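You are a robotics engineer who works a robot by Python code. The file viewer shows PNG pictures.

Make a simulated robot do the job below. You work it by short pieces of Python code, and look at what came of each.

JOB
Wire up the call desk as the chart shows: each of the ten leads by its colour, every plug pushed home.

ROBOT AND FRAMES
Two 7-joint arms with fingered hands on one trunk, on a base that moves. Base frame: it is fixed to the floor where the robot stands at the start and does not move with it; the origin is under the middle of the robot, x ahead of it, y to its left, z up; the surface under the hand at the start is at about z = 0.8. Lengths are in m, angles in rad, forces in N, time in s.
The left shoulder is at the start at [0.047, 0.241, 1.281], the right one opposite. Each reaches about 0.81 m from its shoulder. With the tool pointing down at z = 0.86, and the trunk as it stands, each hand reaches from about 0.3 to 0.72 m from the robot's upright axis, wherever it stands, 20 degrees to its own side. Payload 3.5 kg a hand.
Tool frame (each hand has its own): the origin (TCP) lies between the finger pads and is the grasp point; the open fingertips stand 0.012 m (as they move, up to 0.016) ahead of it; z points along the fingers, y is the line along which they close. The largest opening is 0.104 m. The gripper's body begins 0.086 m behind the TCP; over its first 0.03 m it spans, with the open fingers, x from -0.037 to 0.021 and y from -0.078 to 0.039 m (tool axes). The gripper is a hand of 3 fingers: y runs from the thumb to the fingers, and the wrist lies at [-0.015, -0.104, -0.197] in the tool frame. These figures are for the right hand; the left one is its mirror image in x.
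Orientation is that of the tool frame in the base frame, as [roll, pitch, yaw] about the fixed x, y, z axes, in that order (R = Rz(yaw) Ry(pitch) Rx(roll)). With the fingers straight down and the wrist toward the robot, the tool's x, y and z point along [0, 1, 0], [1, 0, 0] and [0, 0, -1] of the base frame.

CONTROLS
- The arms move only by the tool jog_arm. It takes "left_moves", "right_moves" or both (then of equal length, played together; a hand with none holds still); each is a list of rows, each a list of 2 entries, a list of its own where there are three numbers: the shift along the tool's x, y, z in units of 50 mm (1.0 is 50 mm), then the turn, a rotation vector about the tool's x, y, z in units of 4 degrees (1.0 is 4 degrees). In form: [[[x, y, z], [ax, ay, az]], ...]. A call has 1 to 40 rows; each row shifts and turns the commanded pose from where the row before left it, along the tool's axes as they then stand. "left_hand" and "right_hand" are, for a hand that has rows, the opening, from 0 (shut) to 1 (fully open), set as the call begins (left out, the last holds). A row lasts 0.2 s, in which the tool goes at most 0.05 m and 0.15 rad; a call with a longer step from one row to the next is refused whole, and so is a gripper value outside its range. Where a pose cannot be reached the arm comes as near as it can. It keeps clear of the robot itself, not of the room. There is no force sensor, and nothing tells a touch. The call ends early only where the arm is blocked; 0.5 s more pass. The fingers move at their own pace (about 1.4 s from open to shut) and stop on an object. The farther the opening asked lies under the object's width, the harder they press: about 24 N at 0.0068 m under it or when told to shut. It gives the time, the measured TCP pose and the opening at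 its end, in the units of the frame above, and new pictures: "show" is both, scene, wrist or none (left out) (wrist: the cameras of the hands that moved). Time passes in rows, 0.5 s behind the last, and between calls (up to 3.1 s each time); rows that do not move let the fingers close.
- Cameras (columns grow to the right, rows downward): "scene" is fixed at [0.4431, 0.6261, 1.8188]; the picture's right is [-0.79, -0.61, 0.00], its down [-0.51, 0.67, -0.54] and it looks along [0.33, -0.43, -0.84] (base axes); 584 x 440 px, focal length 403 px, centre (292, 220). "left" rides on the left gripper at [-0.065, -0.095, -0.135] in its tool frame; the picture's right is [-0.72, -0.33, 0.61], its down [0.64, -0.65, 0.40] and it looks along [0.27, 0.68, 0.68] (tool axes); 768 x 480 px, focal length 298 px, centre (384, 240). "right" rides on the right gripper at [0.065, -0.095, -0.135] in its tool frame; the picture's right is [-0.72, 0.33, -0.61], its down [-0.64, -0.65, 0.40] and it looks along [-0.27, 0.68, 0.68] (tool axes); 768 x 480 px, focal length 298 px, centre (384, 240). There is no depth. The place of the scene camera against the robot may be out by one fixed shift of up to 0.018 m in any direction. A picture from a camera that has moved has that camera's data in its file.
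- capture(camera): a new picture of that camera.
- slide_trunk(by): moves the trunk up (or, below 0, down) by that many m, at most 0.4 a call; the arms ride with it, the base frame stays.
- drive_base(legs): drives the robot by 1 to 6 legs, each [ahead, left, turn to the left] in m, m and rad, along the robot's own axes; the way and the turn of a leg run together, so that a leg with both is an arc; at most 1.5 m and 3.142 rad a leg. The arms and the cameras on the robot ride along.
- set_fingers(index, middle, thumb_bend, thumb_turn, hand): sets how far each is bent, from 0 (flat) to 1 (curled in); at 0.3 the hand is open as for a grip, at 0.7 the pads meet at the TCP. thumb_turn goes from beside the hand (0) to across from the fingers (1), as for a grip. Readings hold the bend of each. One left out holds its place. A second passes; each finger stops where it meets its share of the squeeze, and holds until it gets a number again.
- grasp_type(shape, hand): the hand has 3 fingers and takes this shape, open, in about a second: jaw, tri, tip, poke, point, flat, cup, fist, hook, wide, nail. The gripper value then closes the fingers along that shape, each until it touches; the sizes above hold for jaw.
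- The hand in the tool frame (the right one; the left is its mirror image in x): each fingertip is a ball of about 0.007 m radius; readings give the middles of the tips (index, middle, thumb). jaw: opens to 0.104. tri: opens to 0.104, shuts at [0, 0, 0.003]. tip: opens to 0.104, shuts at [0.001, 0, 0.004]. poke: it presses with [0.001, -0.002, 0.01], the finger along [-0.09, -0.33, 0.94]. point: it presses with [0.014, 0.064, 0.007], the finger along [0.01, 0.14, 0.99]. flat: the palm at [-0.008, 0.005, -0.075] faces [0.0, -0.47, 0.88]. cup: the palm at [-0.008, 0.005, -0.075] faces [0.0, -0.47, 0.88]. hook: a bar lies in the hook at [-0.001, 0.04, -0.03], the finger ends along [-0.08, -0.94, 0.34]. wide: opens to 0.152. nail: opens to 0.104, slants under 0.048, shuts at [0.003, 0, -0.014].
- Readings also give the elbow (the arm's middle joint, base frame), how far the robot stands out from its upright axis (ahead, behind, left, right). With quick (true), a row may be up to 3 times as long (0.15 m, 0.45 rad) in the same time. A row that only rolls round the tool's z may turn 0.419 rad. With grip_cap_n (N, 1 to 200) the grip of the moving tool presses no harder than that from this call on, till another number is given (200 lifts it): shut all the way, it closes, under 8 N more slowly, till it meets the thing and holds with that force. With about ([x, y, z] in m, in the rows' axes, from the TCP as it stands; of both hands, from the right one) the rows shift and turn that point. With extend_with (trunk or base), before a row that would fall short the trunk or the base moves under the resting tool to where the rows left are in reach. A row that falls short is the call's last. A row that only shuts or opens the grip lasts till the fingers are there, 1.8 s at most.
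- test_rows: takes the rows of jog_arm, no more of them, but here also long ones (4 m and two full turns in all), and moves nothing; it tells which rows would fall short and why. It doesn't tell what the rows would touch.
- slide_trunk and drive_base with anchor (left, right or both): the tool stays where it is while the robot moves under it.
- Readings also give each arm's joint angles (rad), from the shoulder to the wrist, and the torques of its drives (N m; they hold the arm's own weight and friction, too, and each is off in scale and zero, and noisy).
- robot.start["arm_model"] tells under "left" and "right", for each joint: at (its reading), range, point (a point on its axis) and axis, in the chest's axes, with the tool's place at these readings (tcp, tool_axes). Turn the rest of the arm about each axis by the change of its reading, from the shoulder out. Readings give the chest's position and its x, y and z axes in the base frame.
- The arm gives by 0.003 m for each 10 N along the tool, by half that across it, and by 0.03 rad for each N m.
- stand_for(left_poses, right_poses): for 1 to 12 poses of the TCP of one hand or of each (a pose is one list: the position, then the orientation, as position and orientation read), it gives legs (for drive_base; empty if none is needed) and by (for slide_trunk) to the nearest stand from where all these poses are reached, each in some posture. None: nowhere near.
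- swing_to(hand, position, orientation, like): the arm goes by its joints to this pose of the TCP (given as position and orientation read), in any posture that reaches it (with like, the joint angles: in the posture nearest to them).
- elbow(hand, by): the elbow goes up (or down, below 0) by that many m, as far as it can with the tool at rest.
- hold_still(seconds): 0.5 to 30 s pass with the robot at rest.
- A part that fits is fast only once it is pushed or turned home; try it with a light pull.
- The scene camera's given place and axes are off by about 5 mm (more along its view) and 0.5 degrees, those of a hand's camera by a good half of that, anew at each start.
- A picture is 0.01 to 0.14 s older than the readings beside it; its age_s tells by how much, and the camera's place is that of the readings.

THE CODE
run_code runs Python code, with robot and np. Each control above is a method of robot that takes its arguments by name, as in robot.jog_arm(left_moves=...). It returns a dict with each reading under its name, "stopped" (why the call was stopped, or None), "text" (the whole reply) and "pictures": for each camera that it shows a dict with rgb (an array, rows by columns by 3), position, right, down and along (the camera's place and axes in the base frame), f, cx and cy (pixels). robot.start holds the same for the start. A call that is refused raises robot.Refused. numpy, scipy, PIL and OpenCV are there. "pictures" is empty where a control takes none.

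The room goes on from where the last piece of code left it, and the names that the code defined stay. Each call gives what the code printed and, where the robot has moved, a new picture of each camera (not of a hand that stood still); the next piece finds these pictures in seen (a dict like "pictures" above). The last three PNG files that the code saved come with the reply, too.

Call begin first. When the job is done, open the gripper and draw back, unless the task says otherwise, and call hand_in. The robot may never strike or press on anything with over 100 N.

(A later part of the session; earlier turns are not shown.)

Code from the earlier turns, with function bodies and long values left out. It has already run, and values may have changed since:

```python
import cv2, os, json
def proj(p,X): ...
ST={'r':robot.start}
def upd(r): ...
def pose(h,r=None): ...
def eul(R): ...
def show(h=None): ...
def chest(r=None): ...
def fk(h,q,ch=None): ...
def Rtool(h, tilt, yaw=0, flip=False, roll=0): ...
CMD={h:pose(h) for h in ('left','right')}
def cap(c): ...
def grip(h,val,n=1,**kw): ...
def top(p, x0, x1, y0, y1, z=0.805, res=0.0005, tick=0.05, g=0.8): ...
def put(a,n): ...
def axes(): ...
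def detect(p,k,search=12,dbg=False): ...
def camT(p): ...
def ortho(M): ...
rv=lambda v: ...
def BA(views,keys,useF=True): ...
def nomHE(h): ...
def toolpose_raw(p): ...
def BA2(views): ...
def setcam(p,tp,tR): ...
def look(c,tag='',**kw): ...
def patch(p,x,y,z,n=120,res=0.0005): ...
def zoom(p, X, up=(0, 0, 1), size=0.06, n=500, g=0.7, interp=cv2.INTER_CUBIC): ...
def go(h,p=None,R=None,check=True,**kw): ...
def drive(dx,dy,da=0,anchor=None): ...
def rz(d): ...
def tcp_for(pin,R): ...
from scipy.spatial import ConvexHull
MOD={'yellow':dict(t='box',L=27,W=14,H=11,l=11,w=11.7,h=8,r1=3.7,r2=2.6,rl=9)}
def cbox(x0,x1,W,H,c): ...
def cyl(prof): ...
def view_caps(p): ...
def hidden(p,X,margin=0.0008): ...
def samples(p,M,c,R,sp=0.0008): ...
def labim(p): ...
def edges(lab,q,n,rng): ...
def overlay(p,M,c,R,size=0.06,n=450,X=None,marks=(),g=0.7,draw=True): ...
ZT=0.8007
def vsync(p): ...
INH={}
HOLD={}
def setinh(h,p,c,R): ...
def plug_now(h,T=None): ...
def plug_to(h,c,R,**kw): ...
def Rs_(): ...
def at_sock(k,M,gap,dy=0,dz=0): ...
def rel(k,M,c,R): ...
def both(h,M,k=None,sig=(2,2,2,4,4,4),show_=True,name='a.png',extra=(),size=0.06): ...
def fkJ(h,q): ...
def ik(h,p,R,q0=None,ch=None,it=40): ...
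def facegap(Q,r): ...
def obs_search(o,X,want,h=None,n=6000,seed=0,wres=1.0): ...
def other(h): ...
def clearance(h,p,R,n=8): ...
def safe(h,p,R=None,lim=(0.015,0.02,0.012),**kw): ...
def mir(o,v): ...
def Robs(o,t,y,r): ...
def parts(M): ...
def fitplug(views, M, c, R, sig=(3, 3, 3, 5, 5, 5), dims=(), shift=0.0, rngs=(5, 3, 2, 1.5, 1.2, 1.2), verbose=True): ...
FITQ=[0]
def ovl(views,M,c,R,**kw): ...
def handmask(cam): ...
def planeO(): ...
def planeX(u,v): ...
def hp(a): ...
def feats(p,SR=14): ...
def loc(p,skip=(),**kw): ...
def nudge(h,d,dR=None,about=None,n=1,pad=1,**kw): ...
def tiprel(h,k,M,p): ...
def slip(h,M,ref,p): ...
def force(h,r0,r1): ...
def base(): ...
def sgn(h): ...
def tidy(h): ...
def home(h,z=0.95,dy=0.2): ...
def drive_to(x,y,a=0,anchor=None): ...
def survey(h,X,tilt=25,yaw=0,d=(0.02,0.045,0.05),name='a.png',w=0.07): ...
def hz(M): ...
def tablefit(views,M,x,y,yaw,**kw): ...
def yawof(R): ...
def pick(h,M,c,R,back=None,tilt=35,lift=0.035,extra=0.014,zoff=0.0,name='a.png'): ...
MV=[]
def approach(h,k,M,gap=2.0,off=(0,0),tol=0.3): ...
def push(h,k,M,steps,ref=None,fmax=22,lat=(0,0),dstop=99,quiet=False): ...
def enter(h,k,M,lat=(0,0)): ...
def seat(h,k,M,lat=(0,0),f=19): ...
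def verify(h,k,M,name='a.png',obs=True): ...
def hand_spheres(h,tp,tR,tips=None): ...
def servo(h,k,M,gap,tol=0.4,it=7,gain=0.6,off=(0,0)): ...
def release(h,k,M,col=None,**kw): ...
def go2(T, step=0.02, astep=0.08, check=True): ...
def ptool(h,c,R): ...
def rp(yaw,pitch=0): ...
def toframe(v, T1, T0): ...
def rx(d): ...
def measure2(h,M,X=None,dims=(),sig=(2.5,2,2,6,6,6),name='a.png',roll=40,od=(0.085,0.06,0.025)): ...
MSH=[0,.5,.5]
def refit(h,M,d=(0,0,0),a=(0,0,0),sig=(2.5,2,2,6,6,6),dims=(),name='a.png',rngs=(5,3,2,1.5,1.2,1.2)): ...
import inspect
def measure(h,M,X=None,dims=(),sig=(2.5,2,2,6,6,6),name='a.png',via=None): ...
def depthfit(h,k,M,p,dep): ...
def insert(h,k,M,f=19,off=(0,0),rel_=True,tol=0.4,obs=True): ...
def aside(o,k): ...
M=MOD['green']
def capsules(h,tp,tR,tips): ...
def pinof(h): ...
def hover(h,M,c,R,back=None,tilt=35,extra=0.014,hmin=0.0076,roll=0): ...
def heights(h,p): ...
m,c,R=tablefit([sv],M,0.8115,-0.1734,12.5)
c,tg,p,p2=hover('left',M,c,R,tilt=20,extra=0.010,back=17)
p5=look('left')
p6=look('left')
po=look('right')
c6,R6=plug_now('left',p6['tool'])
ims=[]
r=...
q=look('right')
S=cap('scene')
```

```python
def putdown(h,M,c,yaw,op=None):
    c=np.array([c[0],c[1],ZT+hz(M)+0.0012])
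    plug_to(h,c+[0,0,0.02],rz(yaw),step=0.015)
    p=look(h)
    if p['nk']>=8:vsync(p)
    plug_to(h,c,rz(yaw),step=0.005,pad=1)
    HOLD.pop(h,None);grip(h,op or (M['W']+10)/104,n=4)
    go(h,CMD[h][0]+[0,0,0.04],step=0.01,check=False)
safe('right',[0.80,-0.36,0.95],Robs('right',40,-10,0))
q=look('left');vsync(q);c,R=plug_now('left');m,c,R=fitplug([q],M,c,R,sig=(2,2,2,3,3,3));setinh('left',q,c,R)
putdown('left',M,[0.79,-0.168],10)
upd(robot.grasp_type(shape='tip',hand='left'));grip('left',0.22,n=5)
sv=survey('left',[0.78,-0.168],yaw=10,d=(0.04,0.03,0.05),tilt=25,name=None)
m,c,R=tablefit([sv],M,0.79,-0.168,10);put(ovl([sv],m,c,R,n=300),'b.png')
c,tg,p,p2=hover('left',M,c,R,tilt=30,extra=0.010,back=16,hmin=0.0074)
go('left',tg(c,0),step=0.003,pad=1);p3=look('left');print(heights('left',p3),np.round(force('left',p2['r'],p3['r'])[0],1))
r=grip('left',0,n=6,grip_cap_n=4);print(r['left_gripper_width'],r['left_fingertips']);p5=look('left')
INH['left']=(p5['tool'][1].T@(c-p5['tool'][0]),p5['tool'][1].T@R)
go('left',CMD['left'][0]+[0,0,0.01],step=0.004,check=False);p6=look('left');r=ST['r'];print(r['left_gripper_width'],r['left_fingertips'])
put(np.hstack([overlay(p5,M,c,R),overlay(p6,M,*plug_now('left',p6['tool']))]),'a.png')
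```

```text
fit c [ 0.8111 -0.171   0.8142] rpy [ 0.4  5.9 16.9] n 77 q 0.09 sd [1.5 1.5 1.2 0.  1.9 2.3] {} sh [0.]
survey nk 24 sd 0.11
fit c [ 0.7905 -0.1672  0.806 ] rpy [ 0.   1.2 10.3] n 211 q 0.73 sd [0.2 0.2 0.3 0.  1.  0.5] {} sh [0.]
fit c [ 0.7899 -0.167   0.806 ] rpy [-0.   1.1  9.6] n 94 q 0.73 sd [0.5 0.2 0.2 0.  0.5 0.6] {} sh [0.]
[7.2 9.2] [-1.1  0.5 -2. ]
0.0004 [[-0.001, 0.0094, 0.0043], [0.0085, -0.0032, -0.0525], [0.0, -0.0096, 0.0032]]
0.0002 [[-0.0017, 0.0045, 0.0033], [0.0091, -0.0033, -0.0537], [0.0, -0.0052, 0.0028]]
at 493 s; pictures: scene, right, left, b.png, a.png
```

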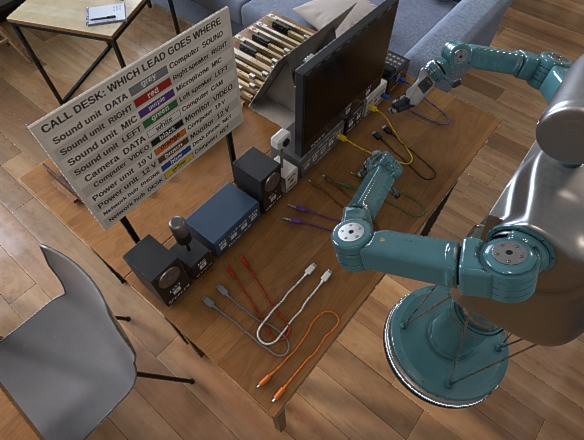

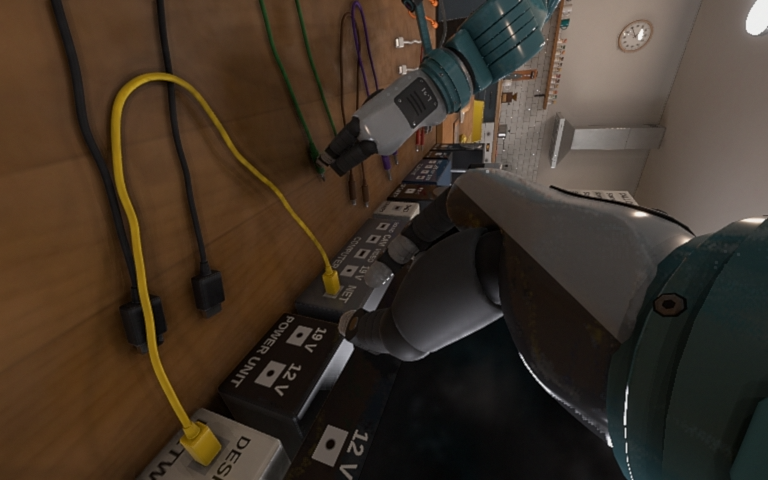

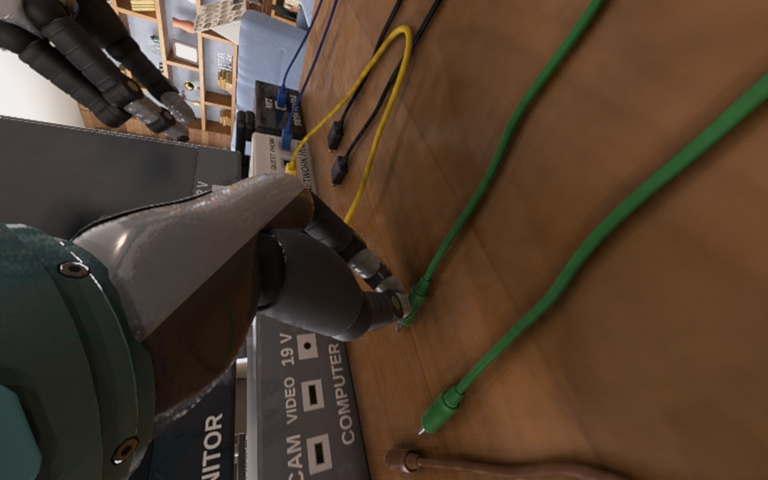

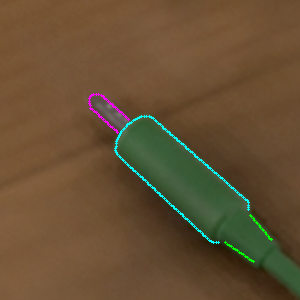

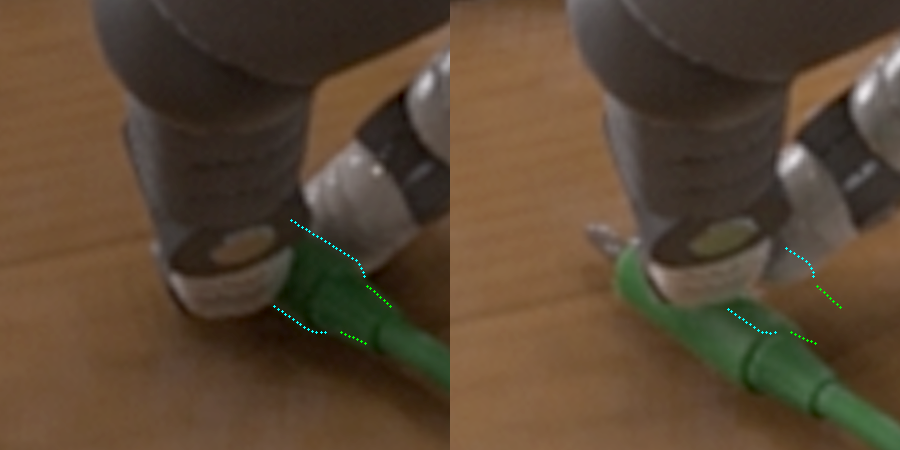

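```python
grip('left',0.22,n=3,grip_cap_n=200)
home('left');home('right')
for h in('left','right'):
    upd(robot.grasp_type(shape='nail',hand=h));grip(h,0.2,n=5)
b=base();c_,C_=chest();Rb=rz(np.degrees(b[2]));CH=(Rb.T@(c_-[b[0],b[1],0]),Rb.T@C_)
def chest_at(x,y,a): Rb=rz(a);return np.array([x,y,0])+Rb@CH[0],Rb@CH[1]
Q0=[1.25,0.6,-1.2,1.7,1.3,-0.85,-0.9]
for bx,by,a in((0.12,0.45,0),(0.18,0.55,0),(0.15,0.40,20),(0.17,0.33,30),(0.20,0.25,45)):
    out=[]
    for h,X in(('left',[0.568,0.505,0.80]),('right',[0.615,0.50,0.80])):
        ok,q,Pn=ik(h,np.array(X),Rtool(h,20,yaw=88),q0=Q0,ch=chest_at(bx,by,a),it=80);out.append((h,ok,np.round(q,1),np.round(Pn[3],2)))
    print(bx,by,a,*out,sep='\n  ')
```

```text
0.12
  0.45
  0
  ('left', np.False_, array([ 0.7,  0.1, -1.1,  1.9, -0.2, -2. ,  0.8]), array([0.38, 0.71, 0.9 ]))
  ('right', np.False_, array([ 1.4, -0.4, -1.4,  0.1,  1.8, -1.8, -2.8]), array([0.47, 0.32, 1.06]))
0.18
  0.55
  0
  ('left', np.True_, array([ 0.5, -0.2, -1.1,  1.7, -0.6, -2. ,  0.7]), array([0.36, 0.69, 0.88]))
  ('right', np.True_, array([ 1.3,  0.3, -1.4,  1.3,  1.9, -1.6, -2.3]), array([0.53, 0.24, 1.02]))
0.15
  0.4
  20
  ('left', np.True_, array([ 0.8, -0. , -1.3,  1.8, -0.1, -1.8,  0.7]), array([0.33, 0.69, 0.91]))
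  ('right', np.True_, array([ 1.3,  0.4, -1.3,  1.3,  1.9, -1.5, -2.1]), array([0.59, 0.2 , 1.02]))
0.17
  0.33
  30
  ('left', np.True_, array([ 0.8,  0.1, -1.3,  1.9, -0. , -1.7,  0.6]), array([0.3 , 0.67, 0.91]))
  ('right', np.True_, array([ 1.2,  0.5, -1.3,  1.4,  1.8, -1.4, -2. ]), array([0.64, 0.18, 1.02]))
0.2
  0.25
  45
  ('left', np.True_, array([ 0.9,  0.1, -1.3,  1.8,  0.1, -1.5,  0.5]), array([0.24, 0.62, 0.93]))
  ('right', np.True_, array([ 1.2,  0.7, -1.3,  1.6,  1.8, -1.2, -1.8]), array([0.7 , 0.17, 1.02]))
at 506 s; pictures: scene, right, left
```

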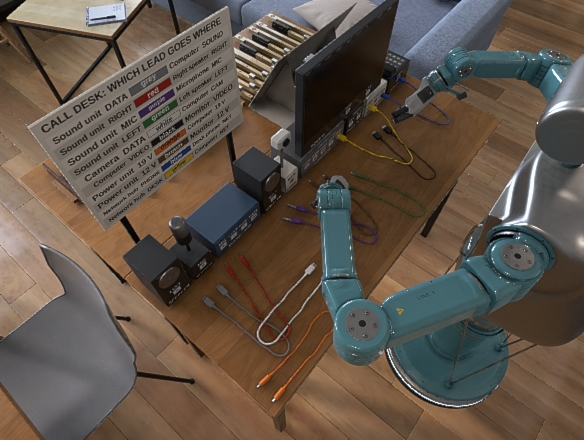

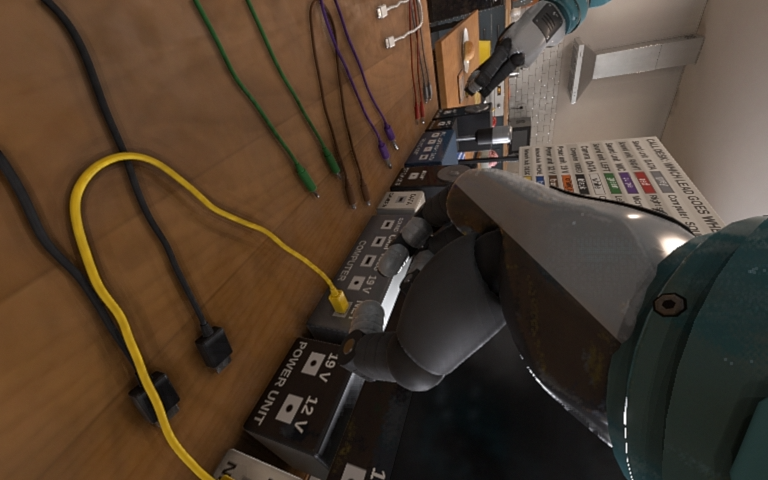

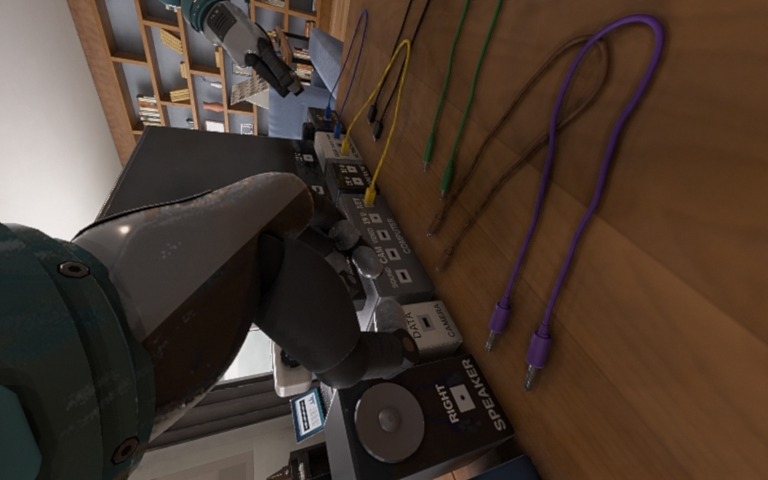

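```python
drive_to(0.15,-0.13);drive_to(0.15,0.34,np.radians(30))
sv=survey('left',[0.585,0.505],yaw=80,d=(0.04,0.03,0.045),tilt=20);show()
```

```text
base [0.1498, -0.1289, -0.003]
base [0.0346, 0.3205, 0.496]
survey nk 0 sd 0.8
left p [0.6222, 0.539, 0.848] o [-3.137, -0.349, 1.393] w 0.0265 q [1.45, -0.126, -1.485, 1.03, 0.641, -1.112, 0.517] elb [0.269, 0.648, 1.0611]
right p [0.5935, 0.4008, 0.9504] o [3.139, 0.613, -2.638] w 0.0216 q [1.234, 1.094, -1.037, 2.047, 1.442, -0.874, -0.922] elb [0.474, -0.0046, 1.0799]
base [0.0344, 0.3208, 0.496] chest [0.0904, 0.3499, 1.1498] t 513.5
at 513 s; pictures: scene, right, left, a.png
```

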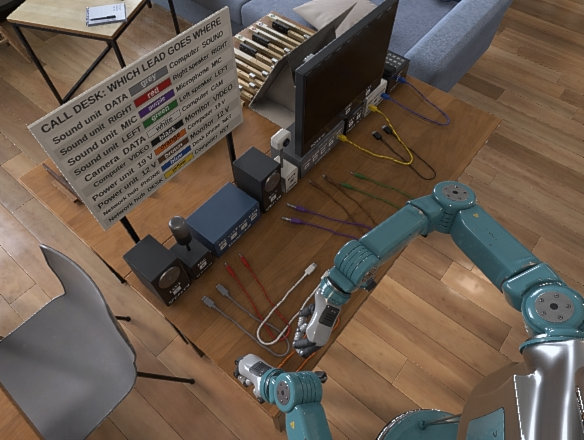

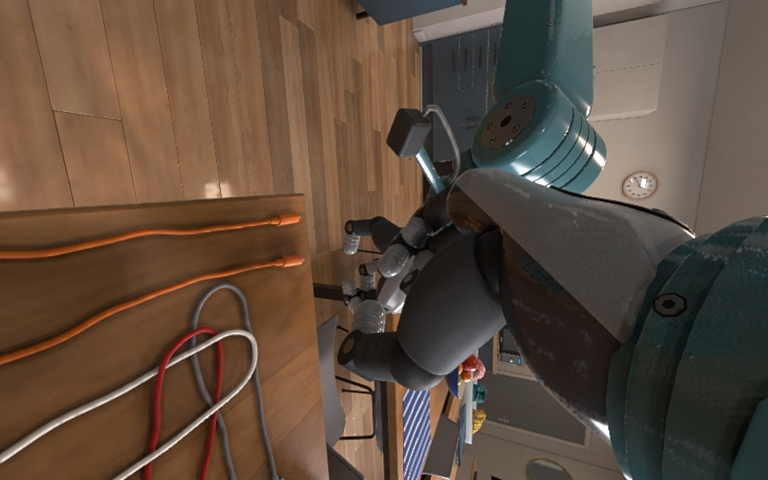

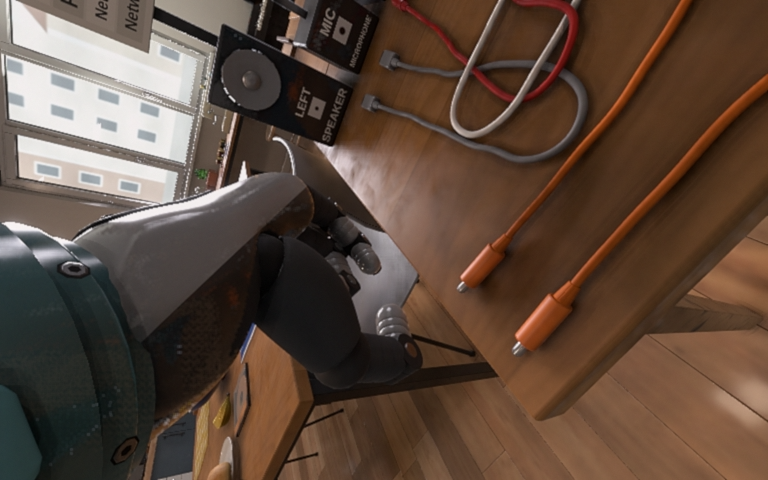

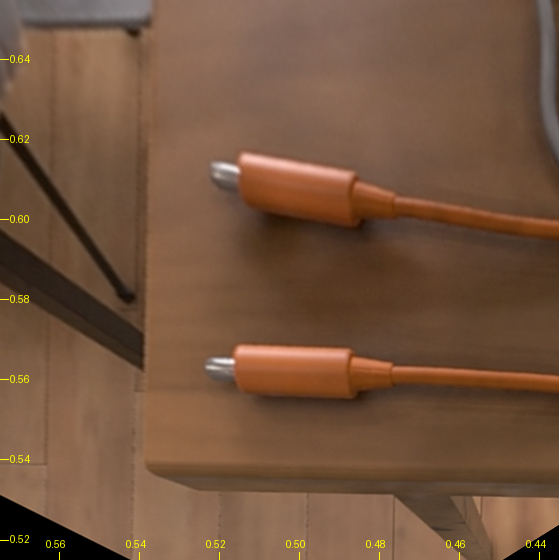

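```python
def drive_to(x,y,a=0,anchor=None):
    b=base();kw={'anchor':anchor} if anchor else {}
    if abs(a-b[2])>0.03:
        upd(robot.drive_base(legs=[[0,0,a-b[2]]],**kw));b=base()
    da=a-b[2];d=rz(-np.degrees(b[2]+da/2))@[x-b[0],y-b[1],0];return drive(d[0],d[1],da,anchor)
def npick(h,M,c,R,back=None,tilt=20,lift=0.035,press=0.0017,name='a.png',roll=0,full=200):
    c,tg,p,p2=hover(h,M,c,R,tilt=tilt,extra=0.010,back=back or M.get('nback',17),roll=roll)
    go(h,tg(c,-press),step=0.002,pad=1);p3=look(h);print('h',heights(h,p3),'F',np.round(force(h,p2['r'],p3['r'])[0],1))
    r=grip(h,0,n=6,grip_cap_n=5);w0=r[h+'_gripper_width']
    T=CMD[h];Rg=T[1];cc=c+Rg[:,1]*-0.0018+[0,0,0.001];INH[h]=(Rg.T@(cc-T[0]-[0,0,press]),Rg.T@R);HOLD[h]=M
    go(h,CMD[h][0]+[0,0,0.012],step=0.004,check=False)
    r=grip(h,0,n=2,grip_cap_n=10);w1=r[h+'_gripper_width']
    r=grip(h,0,n=3,grip_cap_n=full)
    go(h,CMD[h][0]+[0,0,lift-0.012],step=0.008,check=False);r=ST['r'];print('w',w0,w1,r[h+'_gripper_width'],r[h+'_fingertips'][0],r[h+'_fingertips'][2])
    p4=look(h);c4,R4=plug_now(h,p4['tool']);m,c4,R4=fitplug([p4],M,c4,R4,sig=(1.5,1.5,1.5,2,3,3),rngs=(4,3,2,1.5,1.2))
    if FITQ[0]>0.4:setinh(h,p4,c4,R4)
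    if name:put(np.hstack([overlay(p,M,c,R,n=400),overlay(p4,M,c4,R4,n=400)]),name)
    return p4
MOD['orange']=dict(t='cyl',L=28.5,W=12.3,l=8,w=5.5,r1=4,r2=2.6,rl=9.5,ch=1.0,cl=1.5);M=MOD['orange']
m,c,R=tablefit([sv],M,0.562,0.5158,89,dims=('L','W','l','w'));m2,cB,RB=tablefit([sv],M,0.6095,0.5145,80,dims=('L','W','l','w'))
put(np.hstack([ovl([sv],m,c,R,n=350),ovl([sv],m2,cB,RB,n=350)]),'b.png')
drive_to(0.15,0.34,np.radians(30),anchor='both');show()
```

```text
fit c [0.5629 0.5147 0.8069] rpy [-0.   0.1 88.1] n 235 q 0.81 sd [0.2 0.1 0.3 0.  1.4 0.6] {'L': 27.9, 'W': 11.6, 'l': 8.8, 'w': 5.2} sh [0.]
fit c [0.6103 0.5135 0.8069] rpy [ 0.   0.1 80.4] n 183 q 0.82 sd [0.3 0.2 0.3 0.  1.4 0.9] {'L': 27.8, 'W': 11.4, 'l': 8.3, 'w': 5.9} sh [0.]
base [0.1306, 0.3378, 0.528]
left p [0.6221, 0.5374, 0.8478] o [3.139, -0.354, 1.4] w 0.0265 q [1.393, 0.068, -1.536, 1.599, 0.52, -1.375, 0.77] elb [0.3352, 0.7185, 1.0439]
right p [0.5952, 0.3992, 0.9502] o [3.14, 0.617, -2.631] w 0.0216 q [1.133, 1.258, -1.021, 2.463, 1.178, -0.852, -0.539] elb [0.5547, -0.0216, 1.0926]
base [0.1306, 0.3378, 0.528] chest [0.1881, 0.3679, 1.1504] t 516.4
at 516 s; pictures: scene, b.png
```

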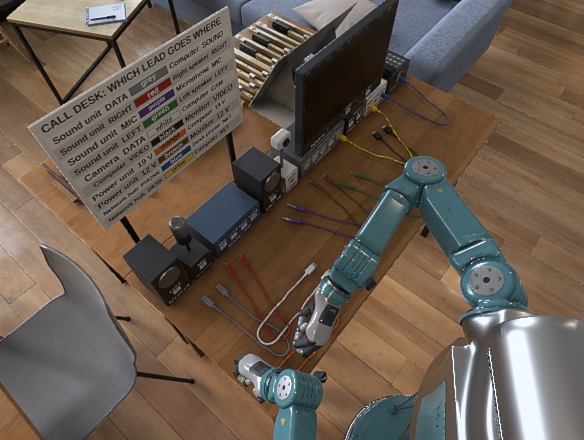

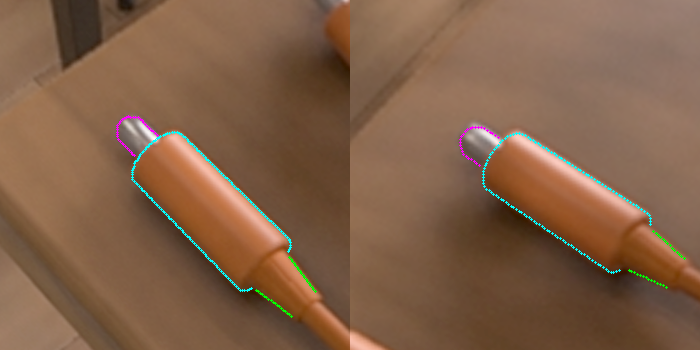

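```python
M.update(L=28,W=11.4,l=9,w=5.5);MOD['brown']=dict(M)
safe('right',[0.72,0.36,0.96],Rtool('right',30,yaw=40))
m,c,R=tablefit([sv],M,*c[:2],88.1)
p4=npick('left',M,c,R);show('left')
```

```text
fit c [0.5631 0.5148 0.8065] rpy [-0.   1.4 87.5] n 235 q 0.76 sd [0.2 0.1 0.3 0.  1.  0.4] {} sh [0.]
fit c [0.5634 0.5142 0.8066] rpy [-0.   1.5 87.5] n 101 q 0.69 sd [0.4 0.3 0.2 0.  0.5 0.6] {} sh [0.]
h [6.2 7.9] F [-1.   0.  -2.8]
w 0.008 0.0072 0.0059 [-0.0029, 0.0099, -0.015] [-0.0033, -0.0126, -0.0149]
fit c [0.5595 0.513  0.838 ] rpy [ 0.1 -1.3 87.3] n 78 q 0.87 sd [0.8 0.9 0.8 0.  1.9 1.8] {} sh [0.]
left p [0.5626, 0.5041, 0.8277] o [-3.138, -0.352, 1.524] w 0.0059 q [1.299, 0.03, -1.59, 1.763, 0.401, -1.621, 0.995] elb [0.3295, 0.7069, 1.0129]
base [0.1307, 0.3378, 0.528] chest [0.1881, 0.368, 1.1501] t 527.7
at 528 s; pictures: scene, right, left, a.png
```

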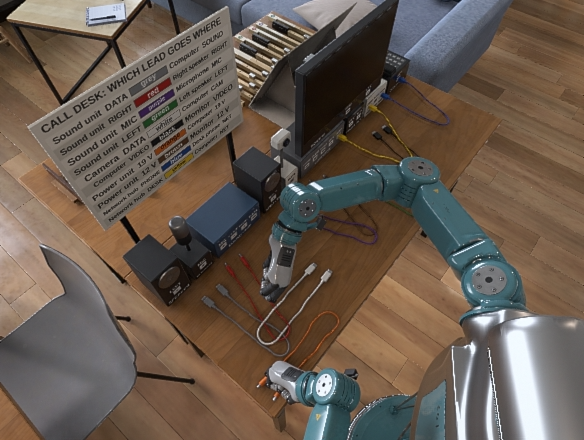

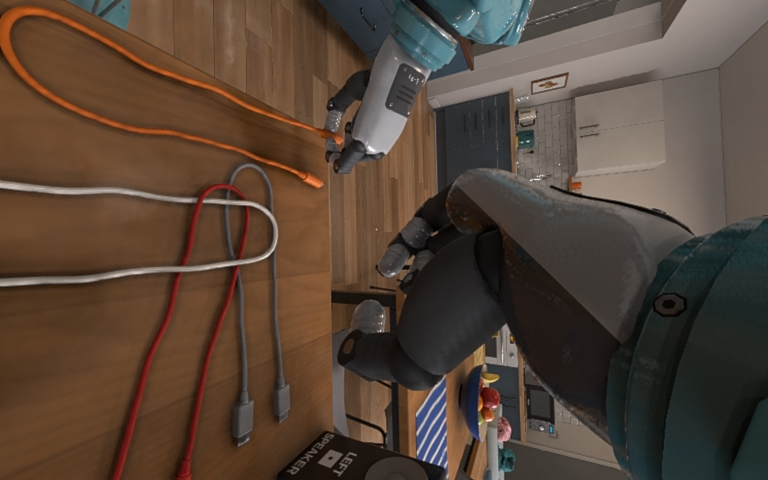

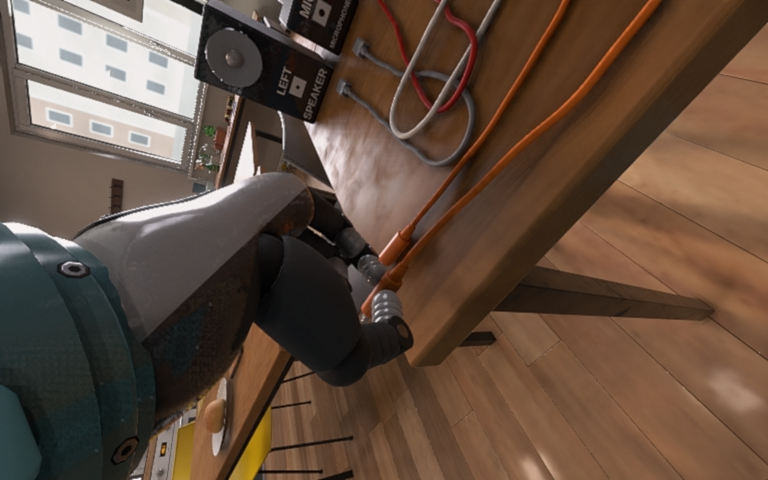

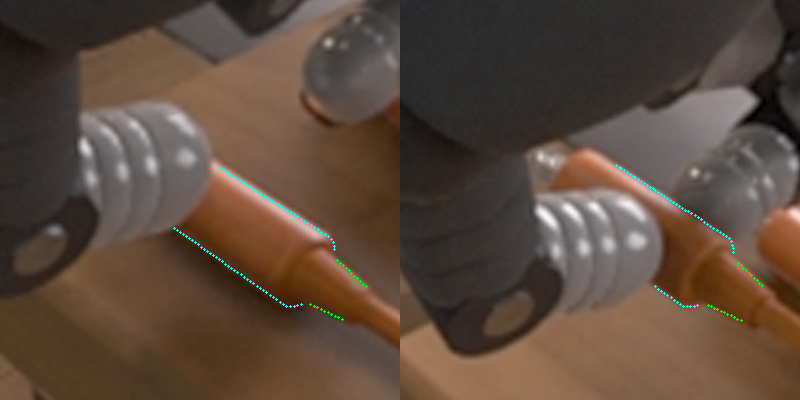

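```python
plug_to('left',[0.495,0.52,0.90],rp(80,-10),step=0.012)
sv=survey('right',[0.61,0.50],yaw=75,d=(0.02,0.0,0.05),tilt=20);show()
```

```text
survey nk 0 sd 0.8
left p [0.4946, 0.5117, 0.8871] o [-3.137, -0.508, 1.398] w 0.0059 q [1.393, 0.073, -1.613, 2.119, 0.443, -1.901, 0.974] elb [0.332, 0.722, 1.0404]
right p [0.6154, 0.5198, 0.8507] o [3.139, 0.349, -1.83] w 0.0256 q [1.265, 0.538, -1.162, 1.422, 1.81, -1.354, -1.737] elb [0.6062, 0.1818, 1.0336]
base [0.1307, 0.3378, 0.528] chest [0.19, 0.3681, 1.1503] t 531.9
at 532 s; pictures: scene, right, left, a.png
```

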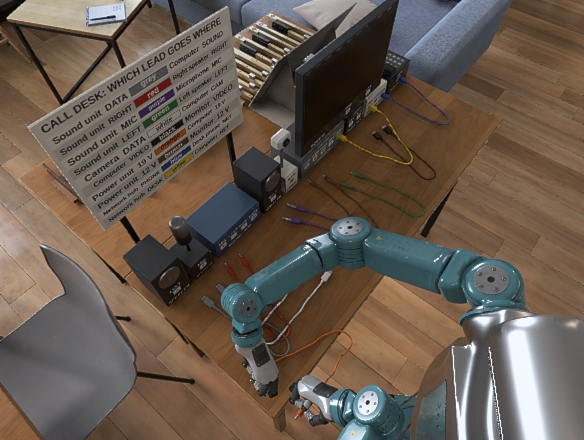

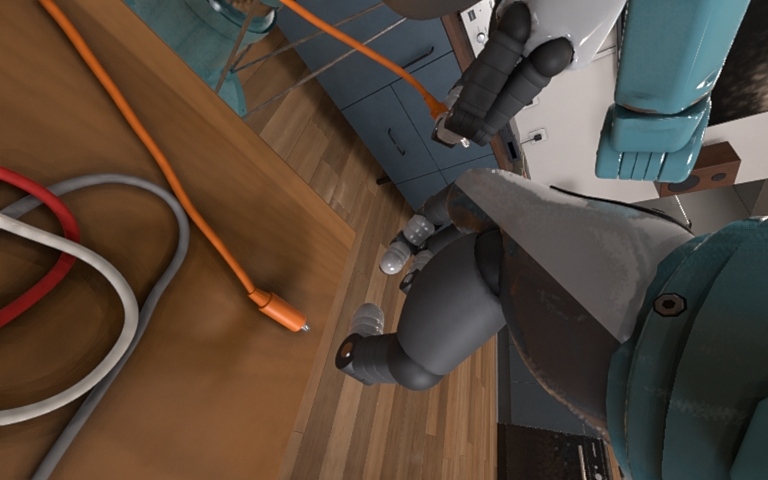

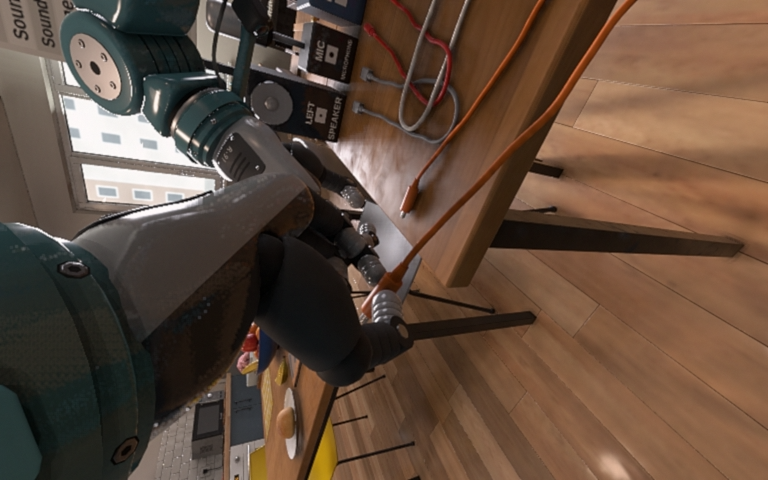

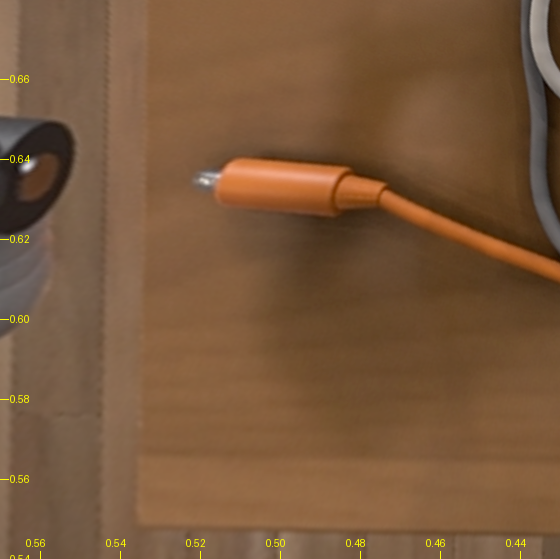

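```python
m,c,R=tablefit([sv],M,0.6345,0.513,85)
p4=npick('right',M,c,R)
go2({'left':ptool('left',[0.55,0.57,0.98],rp(60,-15)),'right':ptool('right',[0.67,0.46,0.98],rp(55,-15))})
b=base();Rb=rz(np.degrees(b[2]));B3=np.array([b[0],b[1],0])
go2({'left':ptool('left',B3+Rb@[0.55,0.12,1.12],rp(30,-30)),'right':ptool('right',B3+Rb@[0.55,-0.12,1.12],rp(30,-30))});show()
```

```text
fit c [0.6344 0.5125 0.8065] rpy [-0.   0.7 85. ] n 173 q 0.73 sd [0.3 0.1 0.3 0.  0.9 0.4] {} sh [0.]
fit c [0.6345 0.5102 0.8065] rpy [ 0.   0.6 85.1] n 112 q 0.74 sd [0.4 0.2 0.2 0.  0.5 0.5] {} sh [0.]
h [7.3 9.1] F [ 0.1  0.1 -2.1]
w 0.0068 0.0059 0.0059 [0.0038, 0.0092, -0.0129] [0.003, -0.012, -0.0151]
fit c [0.638  0.5111 0.8392] rpy [-0.  -1.8 85.6] n 77 q 0.91 sd [0.8 0.9 0.8 0.  2.  1.8] {} sh [0.]
left p [0.5452, 0.7133, 1.1066] o [3.138, -0.851, 0.532] w 0.0062 q [1.806, 0.923, -1.286, 2.105, 1.312, -0.916, -0.552] elb [0.1483, 0.8819, 1.1694]
right p [0.6608, 0.5135, 1.1068] o [3.14, 0.847, -2.629] w 0.0047 q [1.581, 0.824, -1.004, 2.1, 1.234, -1.105, -0.578] elb [0.6219, 0.1034, 1.1303]
base [0.1307, 0.3378, 0.528] chest [0.1883, 0.3687, 1.1514] t 547.6
at 548 s; pictures: scene, right, left, a.png
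```

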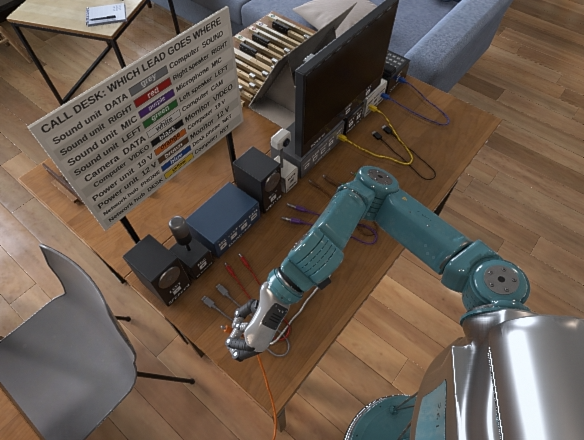

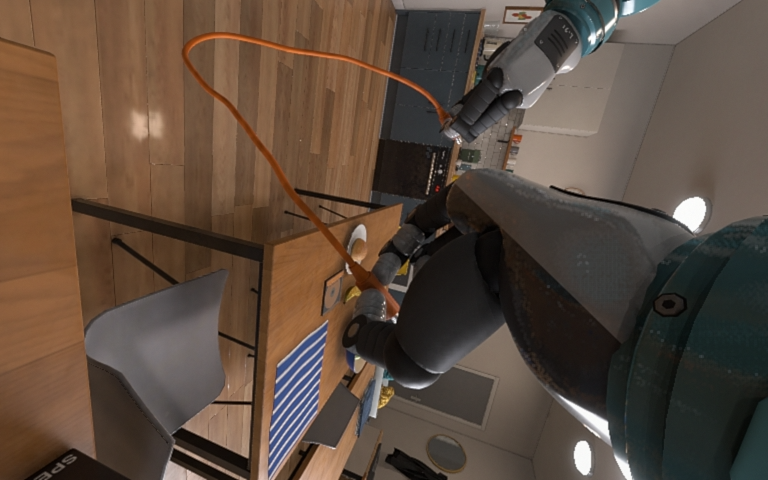

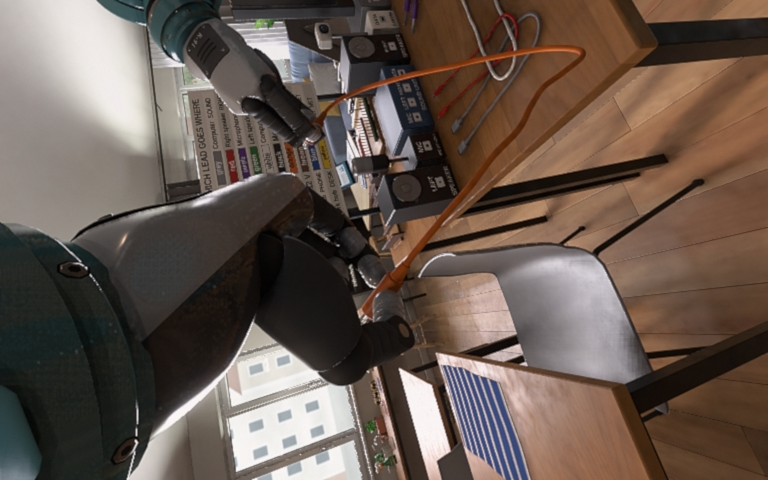

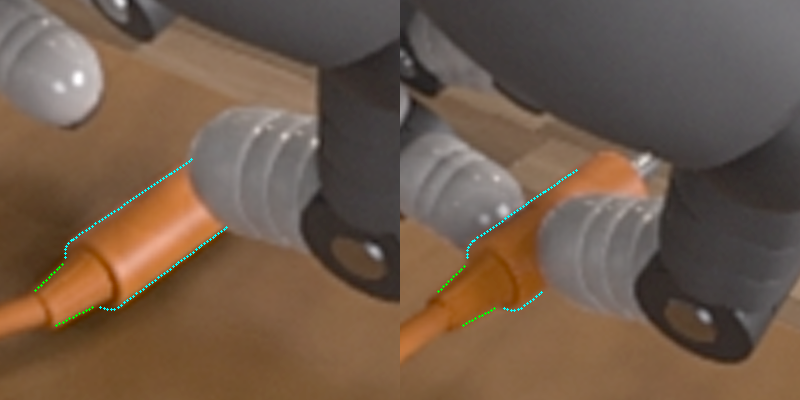

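```python
drive_to(0.265,-0.27,0)
by=base()[1]
go2({'left':ptool('left',[0.80,by+0.14,0.99],rp(0,-20)),'right':ptool('right',[0.80,by-0.06,0.98],rp(0,-10))})
go2({'left':ptool('left',[0.84,by+0.20,1.0],rp(-10,-35)),'right':ptool('right',[0.84,-0.315,0.86],Rs_())})
show()
ph=look('right');po=look('left');po['other']=ph['tool']
c,R=plug_now('right',ph['tool']);_,_,pts=fk('right',ph['r']['right_joint angles']);W=pts[5];print(c,W,po['position'])
z=zoom(po,W+[0,0,-0.06],size=0.36,n=700);im=z['rgb'].copy()
for dx,col in((0,(255,0,0)),(-0.01,(255,255,0)),(-0.02,(0,255,0))):
    a,b_=[proj(z,[c[0]+dx,W[1],zz]) for zz in(0.85,1.15)];cv2.line(im,tuple(map(int,a)),tuple(map(int,b_)),col,1)
u=proj(z,W);cv2.circle(im,tuple(map(int,u)),4,(255,0,255),1);put(im,'a.png')
```

```text
base [0.2601, -0.2574, 0.001]
left p [0.8376, -0.0611, 0.9862] o [3.138, -0.941, -0.167] w 0.0061 q [1.475, 1.145, -1.351, 1.951, 1.686, -0.517, -1.415] elb [0.4918, 0.2481, 1.1168]
right p [0.8294, -0.3125, 0.8498] o [3.138, 0.316, 3.1] w 0.0047 q [1.276, 0.522, -1.229, 1.543, 1.328, -0.953, -0.75] elb [0.5939, -0.6227, 1.0338]
base [0.2602, -0.2577, 0.001] chest [0.324, -0.2557, 1.1508] t 557.9
[ 0.8403 -0.3159  0.8592] [ 0.7792 -0.4157  1.0406] [0.7045 0.0624 1.014 ]
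at 558 s; pictures: scene, right, left, a.png
```

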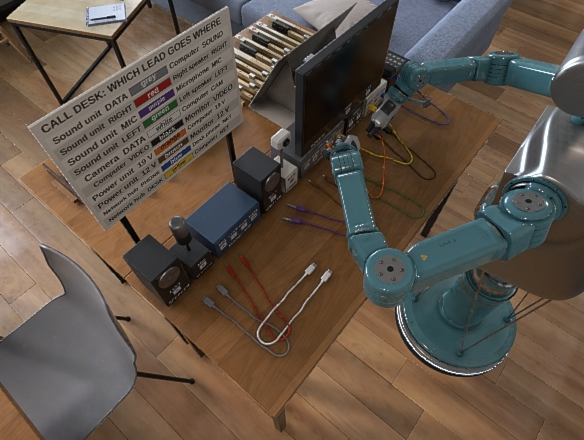

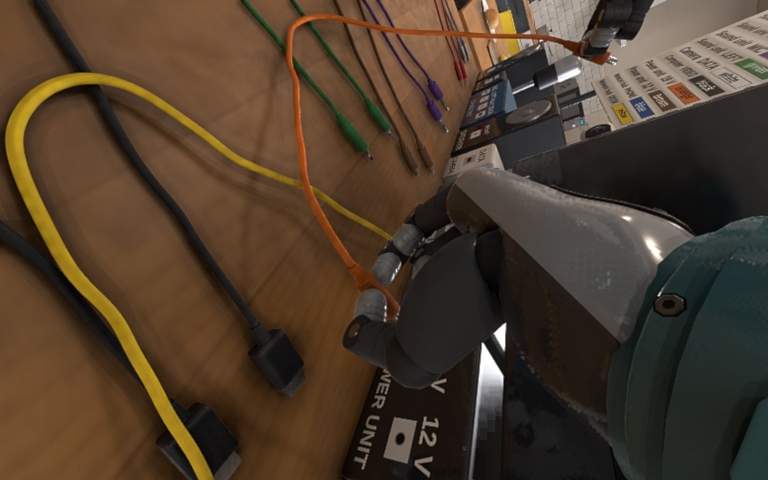

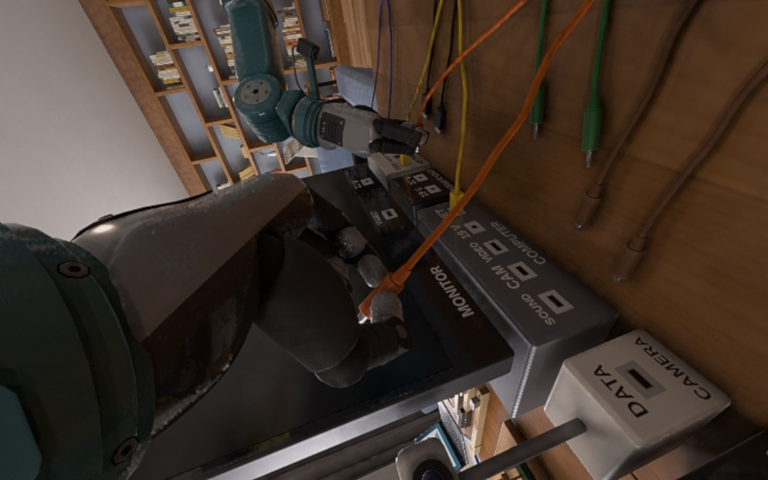

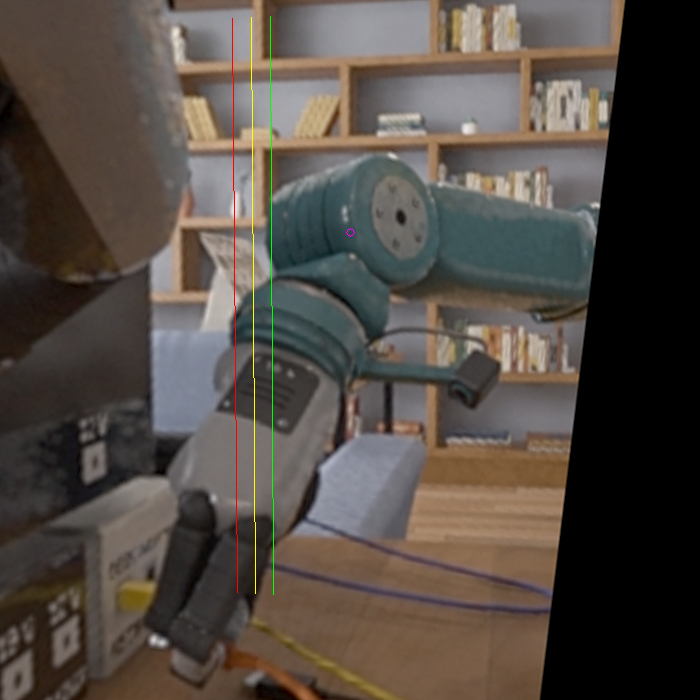

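```python
def measure2(h,M,X=None,dims=(),sig=(2.5,2,2,6,6,6),name='a.png',roll=45,od=(0.085,0.065,0.03),y1=30,y2=20):
    o=other(h);b=base();s=sgn(o)
    if X is None:X=[0.745,b[1]-s*0.01,0.875]
    X=np.array(X);oT=(X+mir(o,od),Robs(o,42,-12,-10))
    safe(o,oT[0]+mir(o,[-0.02,0.09,0.04]),oT[1])
    safe(h,*ptool(h,X,rz(s*y1)),step=0.02,astep=0.08,lim=(0.0,0.012,0.012),pad=1);tidy(h)
    ph=look(h)
    if ph['nk']>=8:vsync(ph)
    safe(o,*oT,pad=2,lim=(0.012,0.018,0.006));v1=look(o);v1['other']=ph['tool']
    safe(h,*ptool(h,X,rz(s*y2)@rx(-s*roll)),astep=0.08,lim=(0.005,0.005,0.004),pad=2)
    p2=look(h);v2=look(o);v2['other']=p2['tool'];ph['other']=pose(o,ph['r'])
    print('slip',slip(h,M,ph,p2))
    safe(h,*ptool(h,X,rz(s*5)),astep=0.08,lim=(0.005,0.005,0.004))
    safe(o,oT[0]+mir(o,[-0.02,0.09,0.04]),oT[1],lim=(0.012,0.018,0.004))
    V=[ph,v1,toframe(v2,p2['tool'],ph['tool'])];print('nk',[p['nk'] for p in V+[p2]]);MV[:]=V
    MSH[:]=[0,0.45 if min(ph['nk'],v1['nk'])>=8 else 0.9,0.45 if min(p2['nk'],v2['nk'])>=8 else 0.9]
    return refit(h,M,sig=sig,dims=dims,name=name)
m,c,R=measure2('right',M,X=[0.745,-0.30,0.88],dims=('l','w'))
```

```text
slip (array([-0.0711,  0.2919]), np.float32(0.73944366))
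nk [19, 34, 35, 31]
fit c [ 0.7463 -0.2991  0.8815] rpy [-0.  -5.6 28.8] n 242 q 0.71 sd [0.2 0.3 0.3 0.  0.5 0.5] {'l': 8.9, 'w': 3.9} sh [0.  0.4 0.4]
in hand (roll,pitch,yaw vs tilt 35): [  0.2 -22.3  -0.3] [-13.5  -2.2  -7.4]
at 569 s; pictures: scene, right, left, a.png
```

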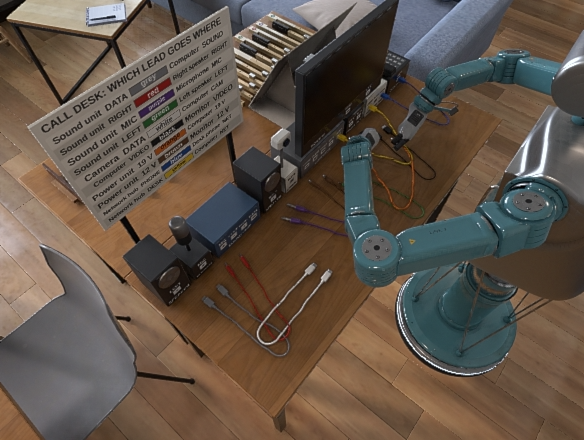

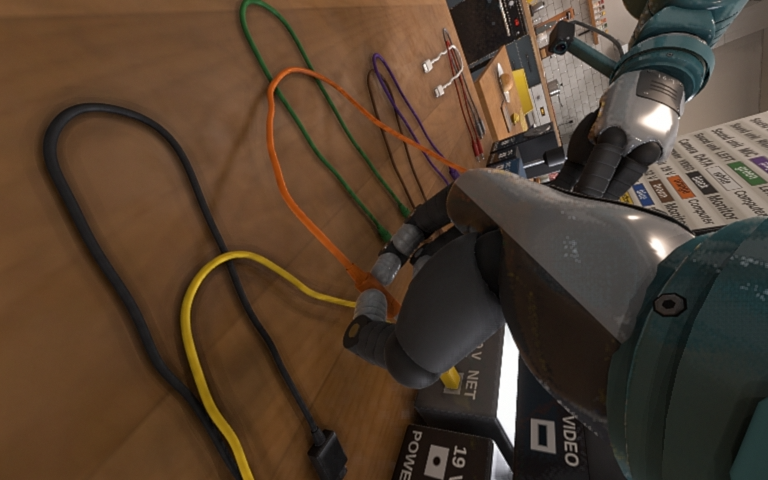

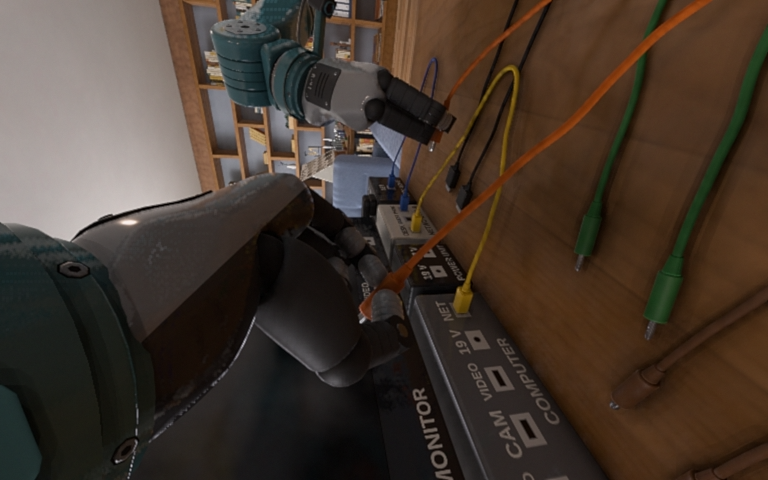

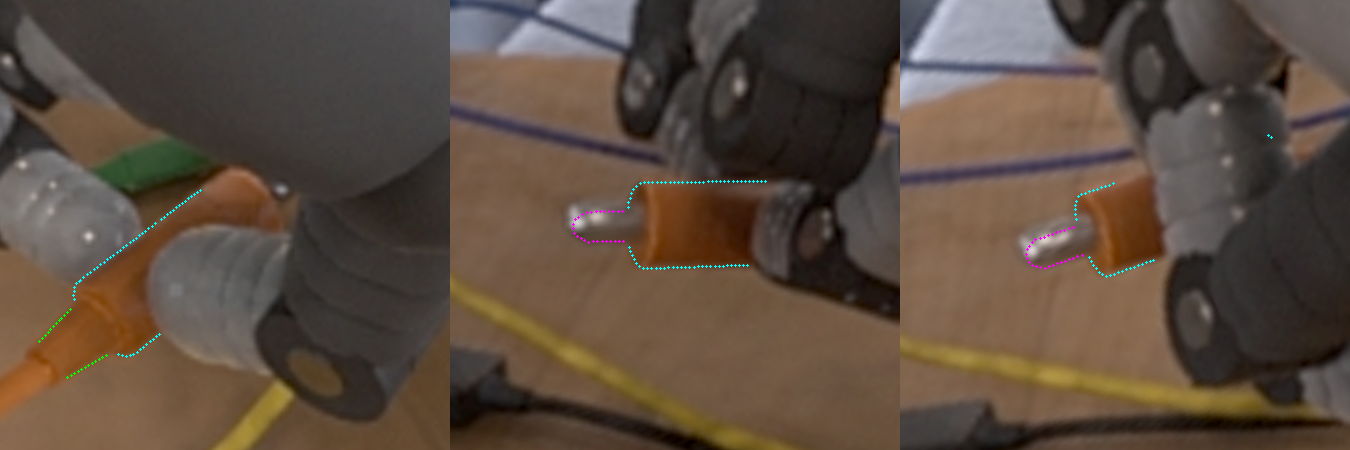

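```python
src=inspect.getsource(fitplug) if False else None
_fit=fitplug
_parts=parts
def parts(M):
    P_=_parts(M);o=M.get('o',0)
    return [v+[o*1e-3,0,0] for v in P_] if o else P_
def samples(p,M,c,R,sp=0.0008):
    Ps=parts(M);UV=[proj(p,c+v@R.T) for v in Ps];Hs=[ConvexHull(u) for u in UV];out=[]
    for k,(v,u,H) in enumerate(zip(Ps,UV,Hs)):
        I=H.vertices;J=np.roll(I,-1);ln=np.linalg.norm(u[J]-u[I],axis=1);cum=np.r_[0,np.cumsum(ln)]
        s=np.arange(0.3,cum[-1],0.9);e=np.searchsorted(cum,s)-1;t=(s-cum[e])/ln[e]
        q=u[I[e]]*(1-t[:,None])+u[J[e]]*t[:,None];tn=(u[J[e]]-u[I[e]])/ln[e][:,None];n=np.stack([tn[:,1],-tn[:,0]],1)
        Xl=v[I[e]]*(1-t[:,None])+v[J[e]]*t[:,None];ok=~hidden(p,c+Xl@R.T)
        behind=(p['position']-c)@R[:,0]
        for k2,H2 in enumerate(Hs):
            if k2==k:continue
            if k==0 and k2==1 and behind<0:continue
            ok&=(q@H2.equations[:,:2].T+H2.equations[:,2]).max(1)>0.8
        if k==2: ok&=(Xl[:,0]>(M.get('o',0)-(M['L']+M['rl']-0.7))*1e-3)
        ok&=(q[:,0]>4)&(q[:,0]<p['rgb'].shape[1]-4)&(q[:,1]>4)&(q[:,1]<p['rgb'].shape[0]-4)
        out.append((k,I[e][ok],J[e][ok],t[ok],q[ok],n[ok]))
    return out
def backof(h,p=None):
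    r=p['r'] if p else ST['r'];t=r[h+'_fingertips'];mid=(np.array(t[0])+t[2])/2;a,B=INH[h];return (a-mid)@B[:,0]*1e3
def tiltof(B): return 90-np.degrees(np.arctan2(abs(B[0,0]),B[2,0]))
def track(h,M,p,sig=(.4,.4,.3,.5,4,1),rngs=(3,2,1.5,1.2),apply=True,verbose=True):
    o=backof(h,p);m=dict(M,o=o);c,R=plug_now(h,p['tool']);tip0=c+R[:,0]*M['l']*1e-3
    m,c1,R1=fitplug([p],m,c-R[:,0]*o*1e-3,R,sig=sig,rngs=rngs,verbose=False);c1=c1+R1[:,0]*o*1e-3
    d=R.T@(c1+R1[:,0]*M['l']*1e-3-tip0)*1e3
    if verbose:print('  track tip',np.round(d,2),'ang',np.round(np.degrees(eul(R.T@R1)),1),'q %.2f'%FITQ[0],'tilt %.1f'%tiltof(p['tool'][1].T@R1),'back %.1f'%o,'t',p['r']['clock'])
    if apply and FITQ[0]>0.35:setinh(h,p,c1,R1)
    return d
M.update(l=9.5);MOD['brown']['l']=9.5
m,c,R=refit('right',M)
track('right',M,MV[0],apply=False)
for i in range(3):
    p=look('right');track('right',M,p,apply=False);upd(robot.hold_still(seconds=5))
p=look('left');track('left',M,p,apply=False,rngs=(5,3,2,1.5,1.2));track('left',M,p,rngs=(5,3,2,1.5,1.2));put(ovl([p],M,*plug_now('left',p['tool'])),'b.png')
```

```text
fit c [ 0.7466 -0.2995  0.8819] rpy [ 0.2 -7.5 26.8] n 247 q 0.69 sd [0.2 0.3 0.3 0.  0.5 0.5] {} sh [0.  0.4 0.5]
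in hand (roll,pitch,yaw vs tilt 35): [  1.1 -24.2  -2.5] [-13.6  -2.7  -7.7]
  track tip [0.13 0.1  0.44] ang [ 0.  -0.8 -0. ] q 0.74 tilt 9.9 back 18.2 t 560.9
  track tip [-0.07 -0.13  1.39] ang [-0.  -3.2  0.2] q 0.80 tilt 7.6 back 18.2 t 568.9
  track tip [ 0.1  -0.3   0.38] ang [-0.  -1.1  0. ] q 0.81 tilt 9.6 back 17.7 t 573.9
  track tip [ 0.17 -0.18  1.85] ang [-0.  -4.1  0.4] q 0.84 tilt 6.6 back 17.8 t 578.9
  track tip [-0.19  0.83  4.08] ang [  0.1 -10.2  -0.8] q 0.76 tilt 8.7 back 16.7 t 583.9
  track tip [-0.19  0.83  4.08] ang [  0.1 -10.2  -0.8] q 0.76 tilt 8.7 back 16.7 t 583.9
at 584 s; pictures: scene, a.png, b.png
```

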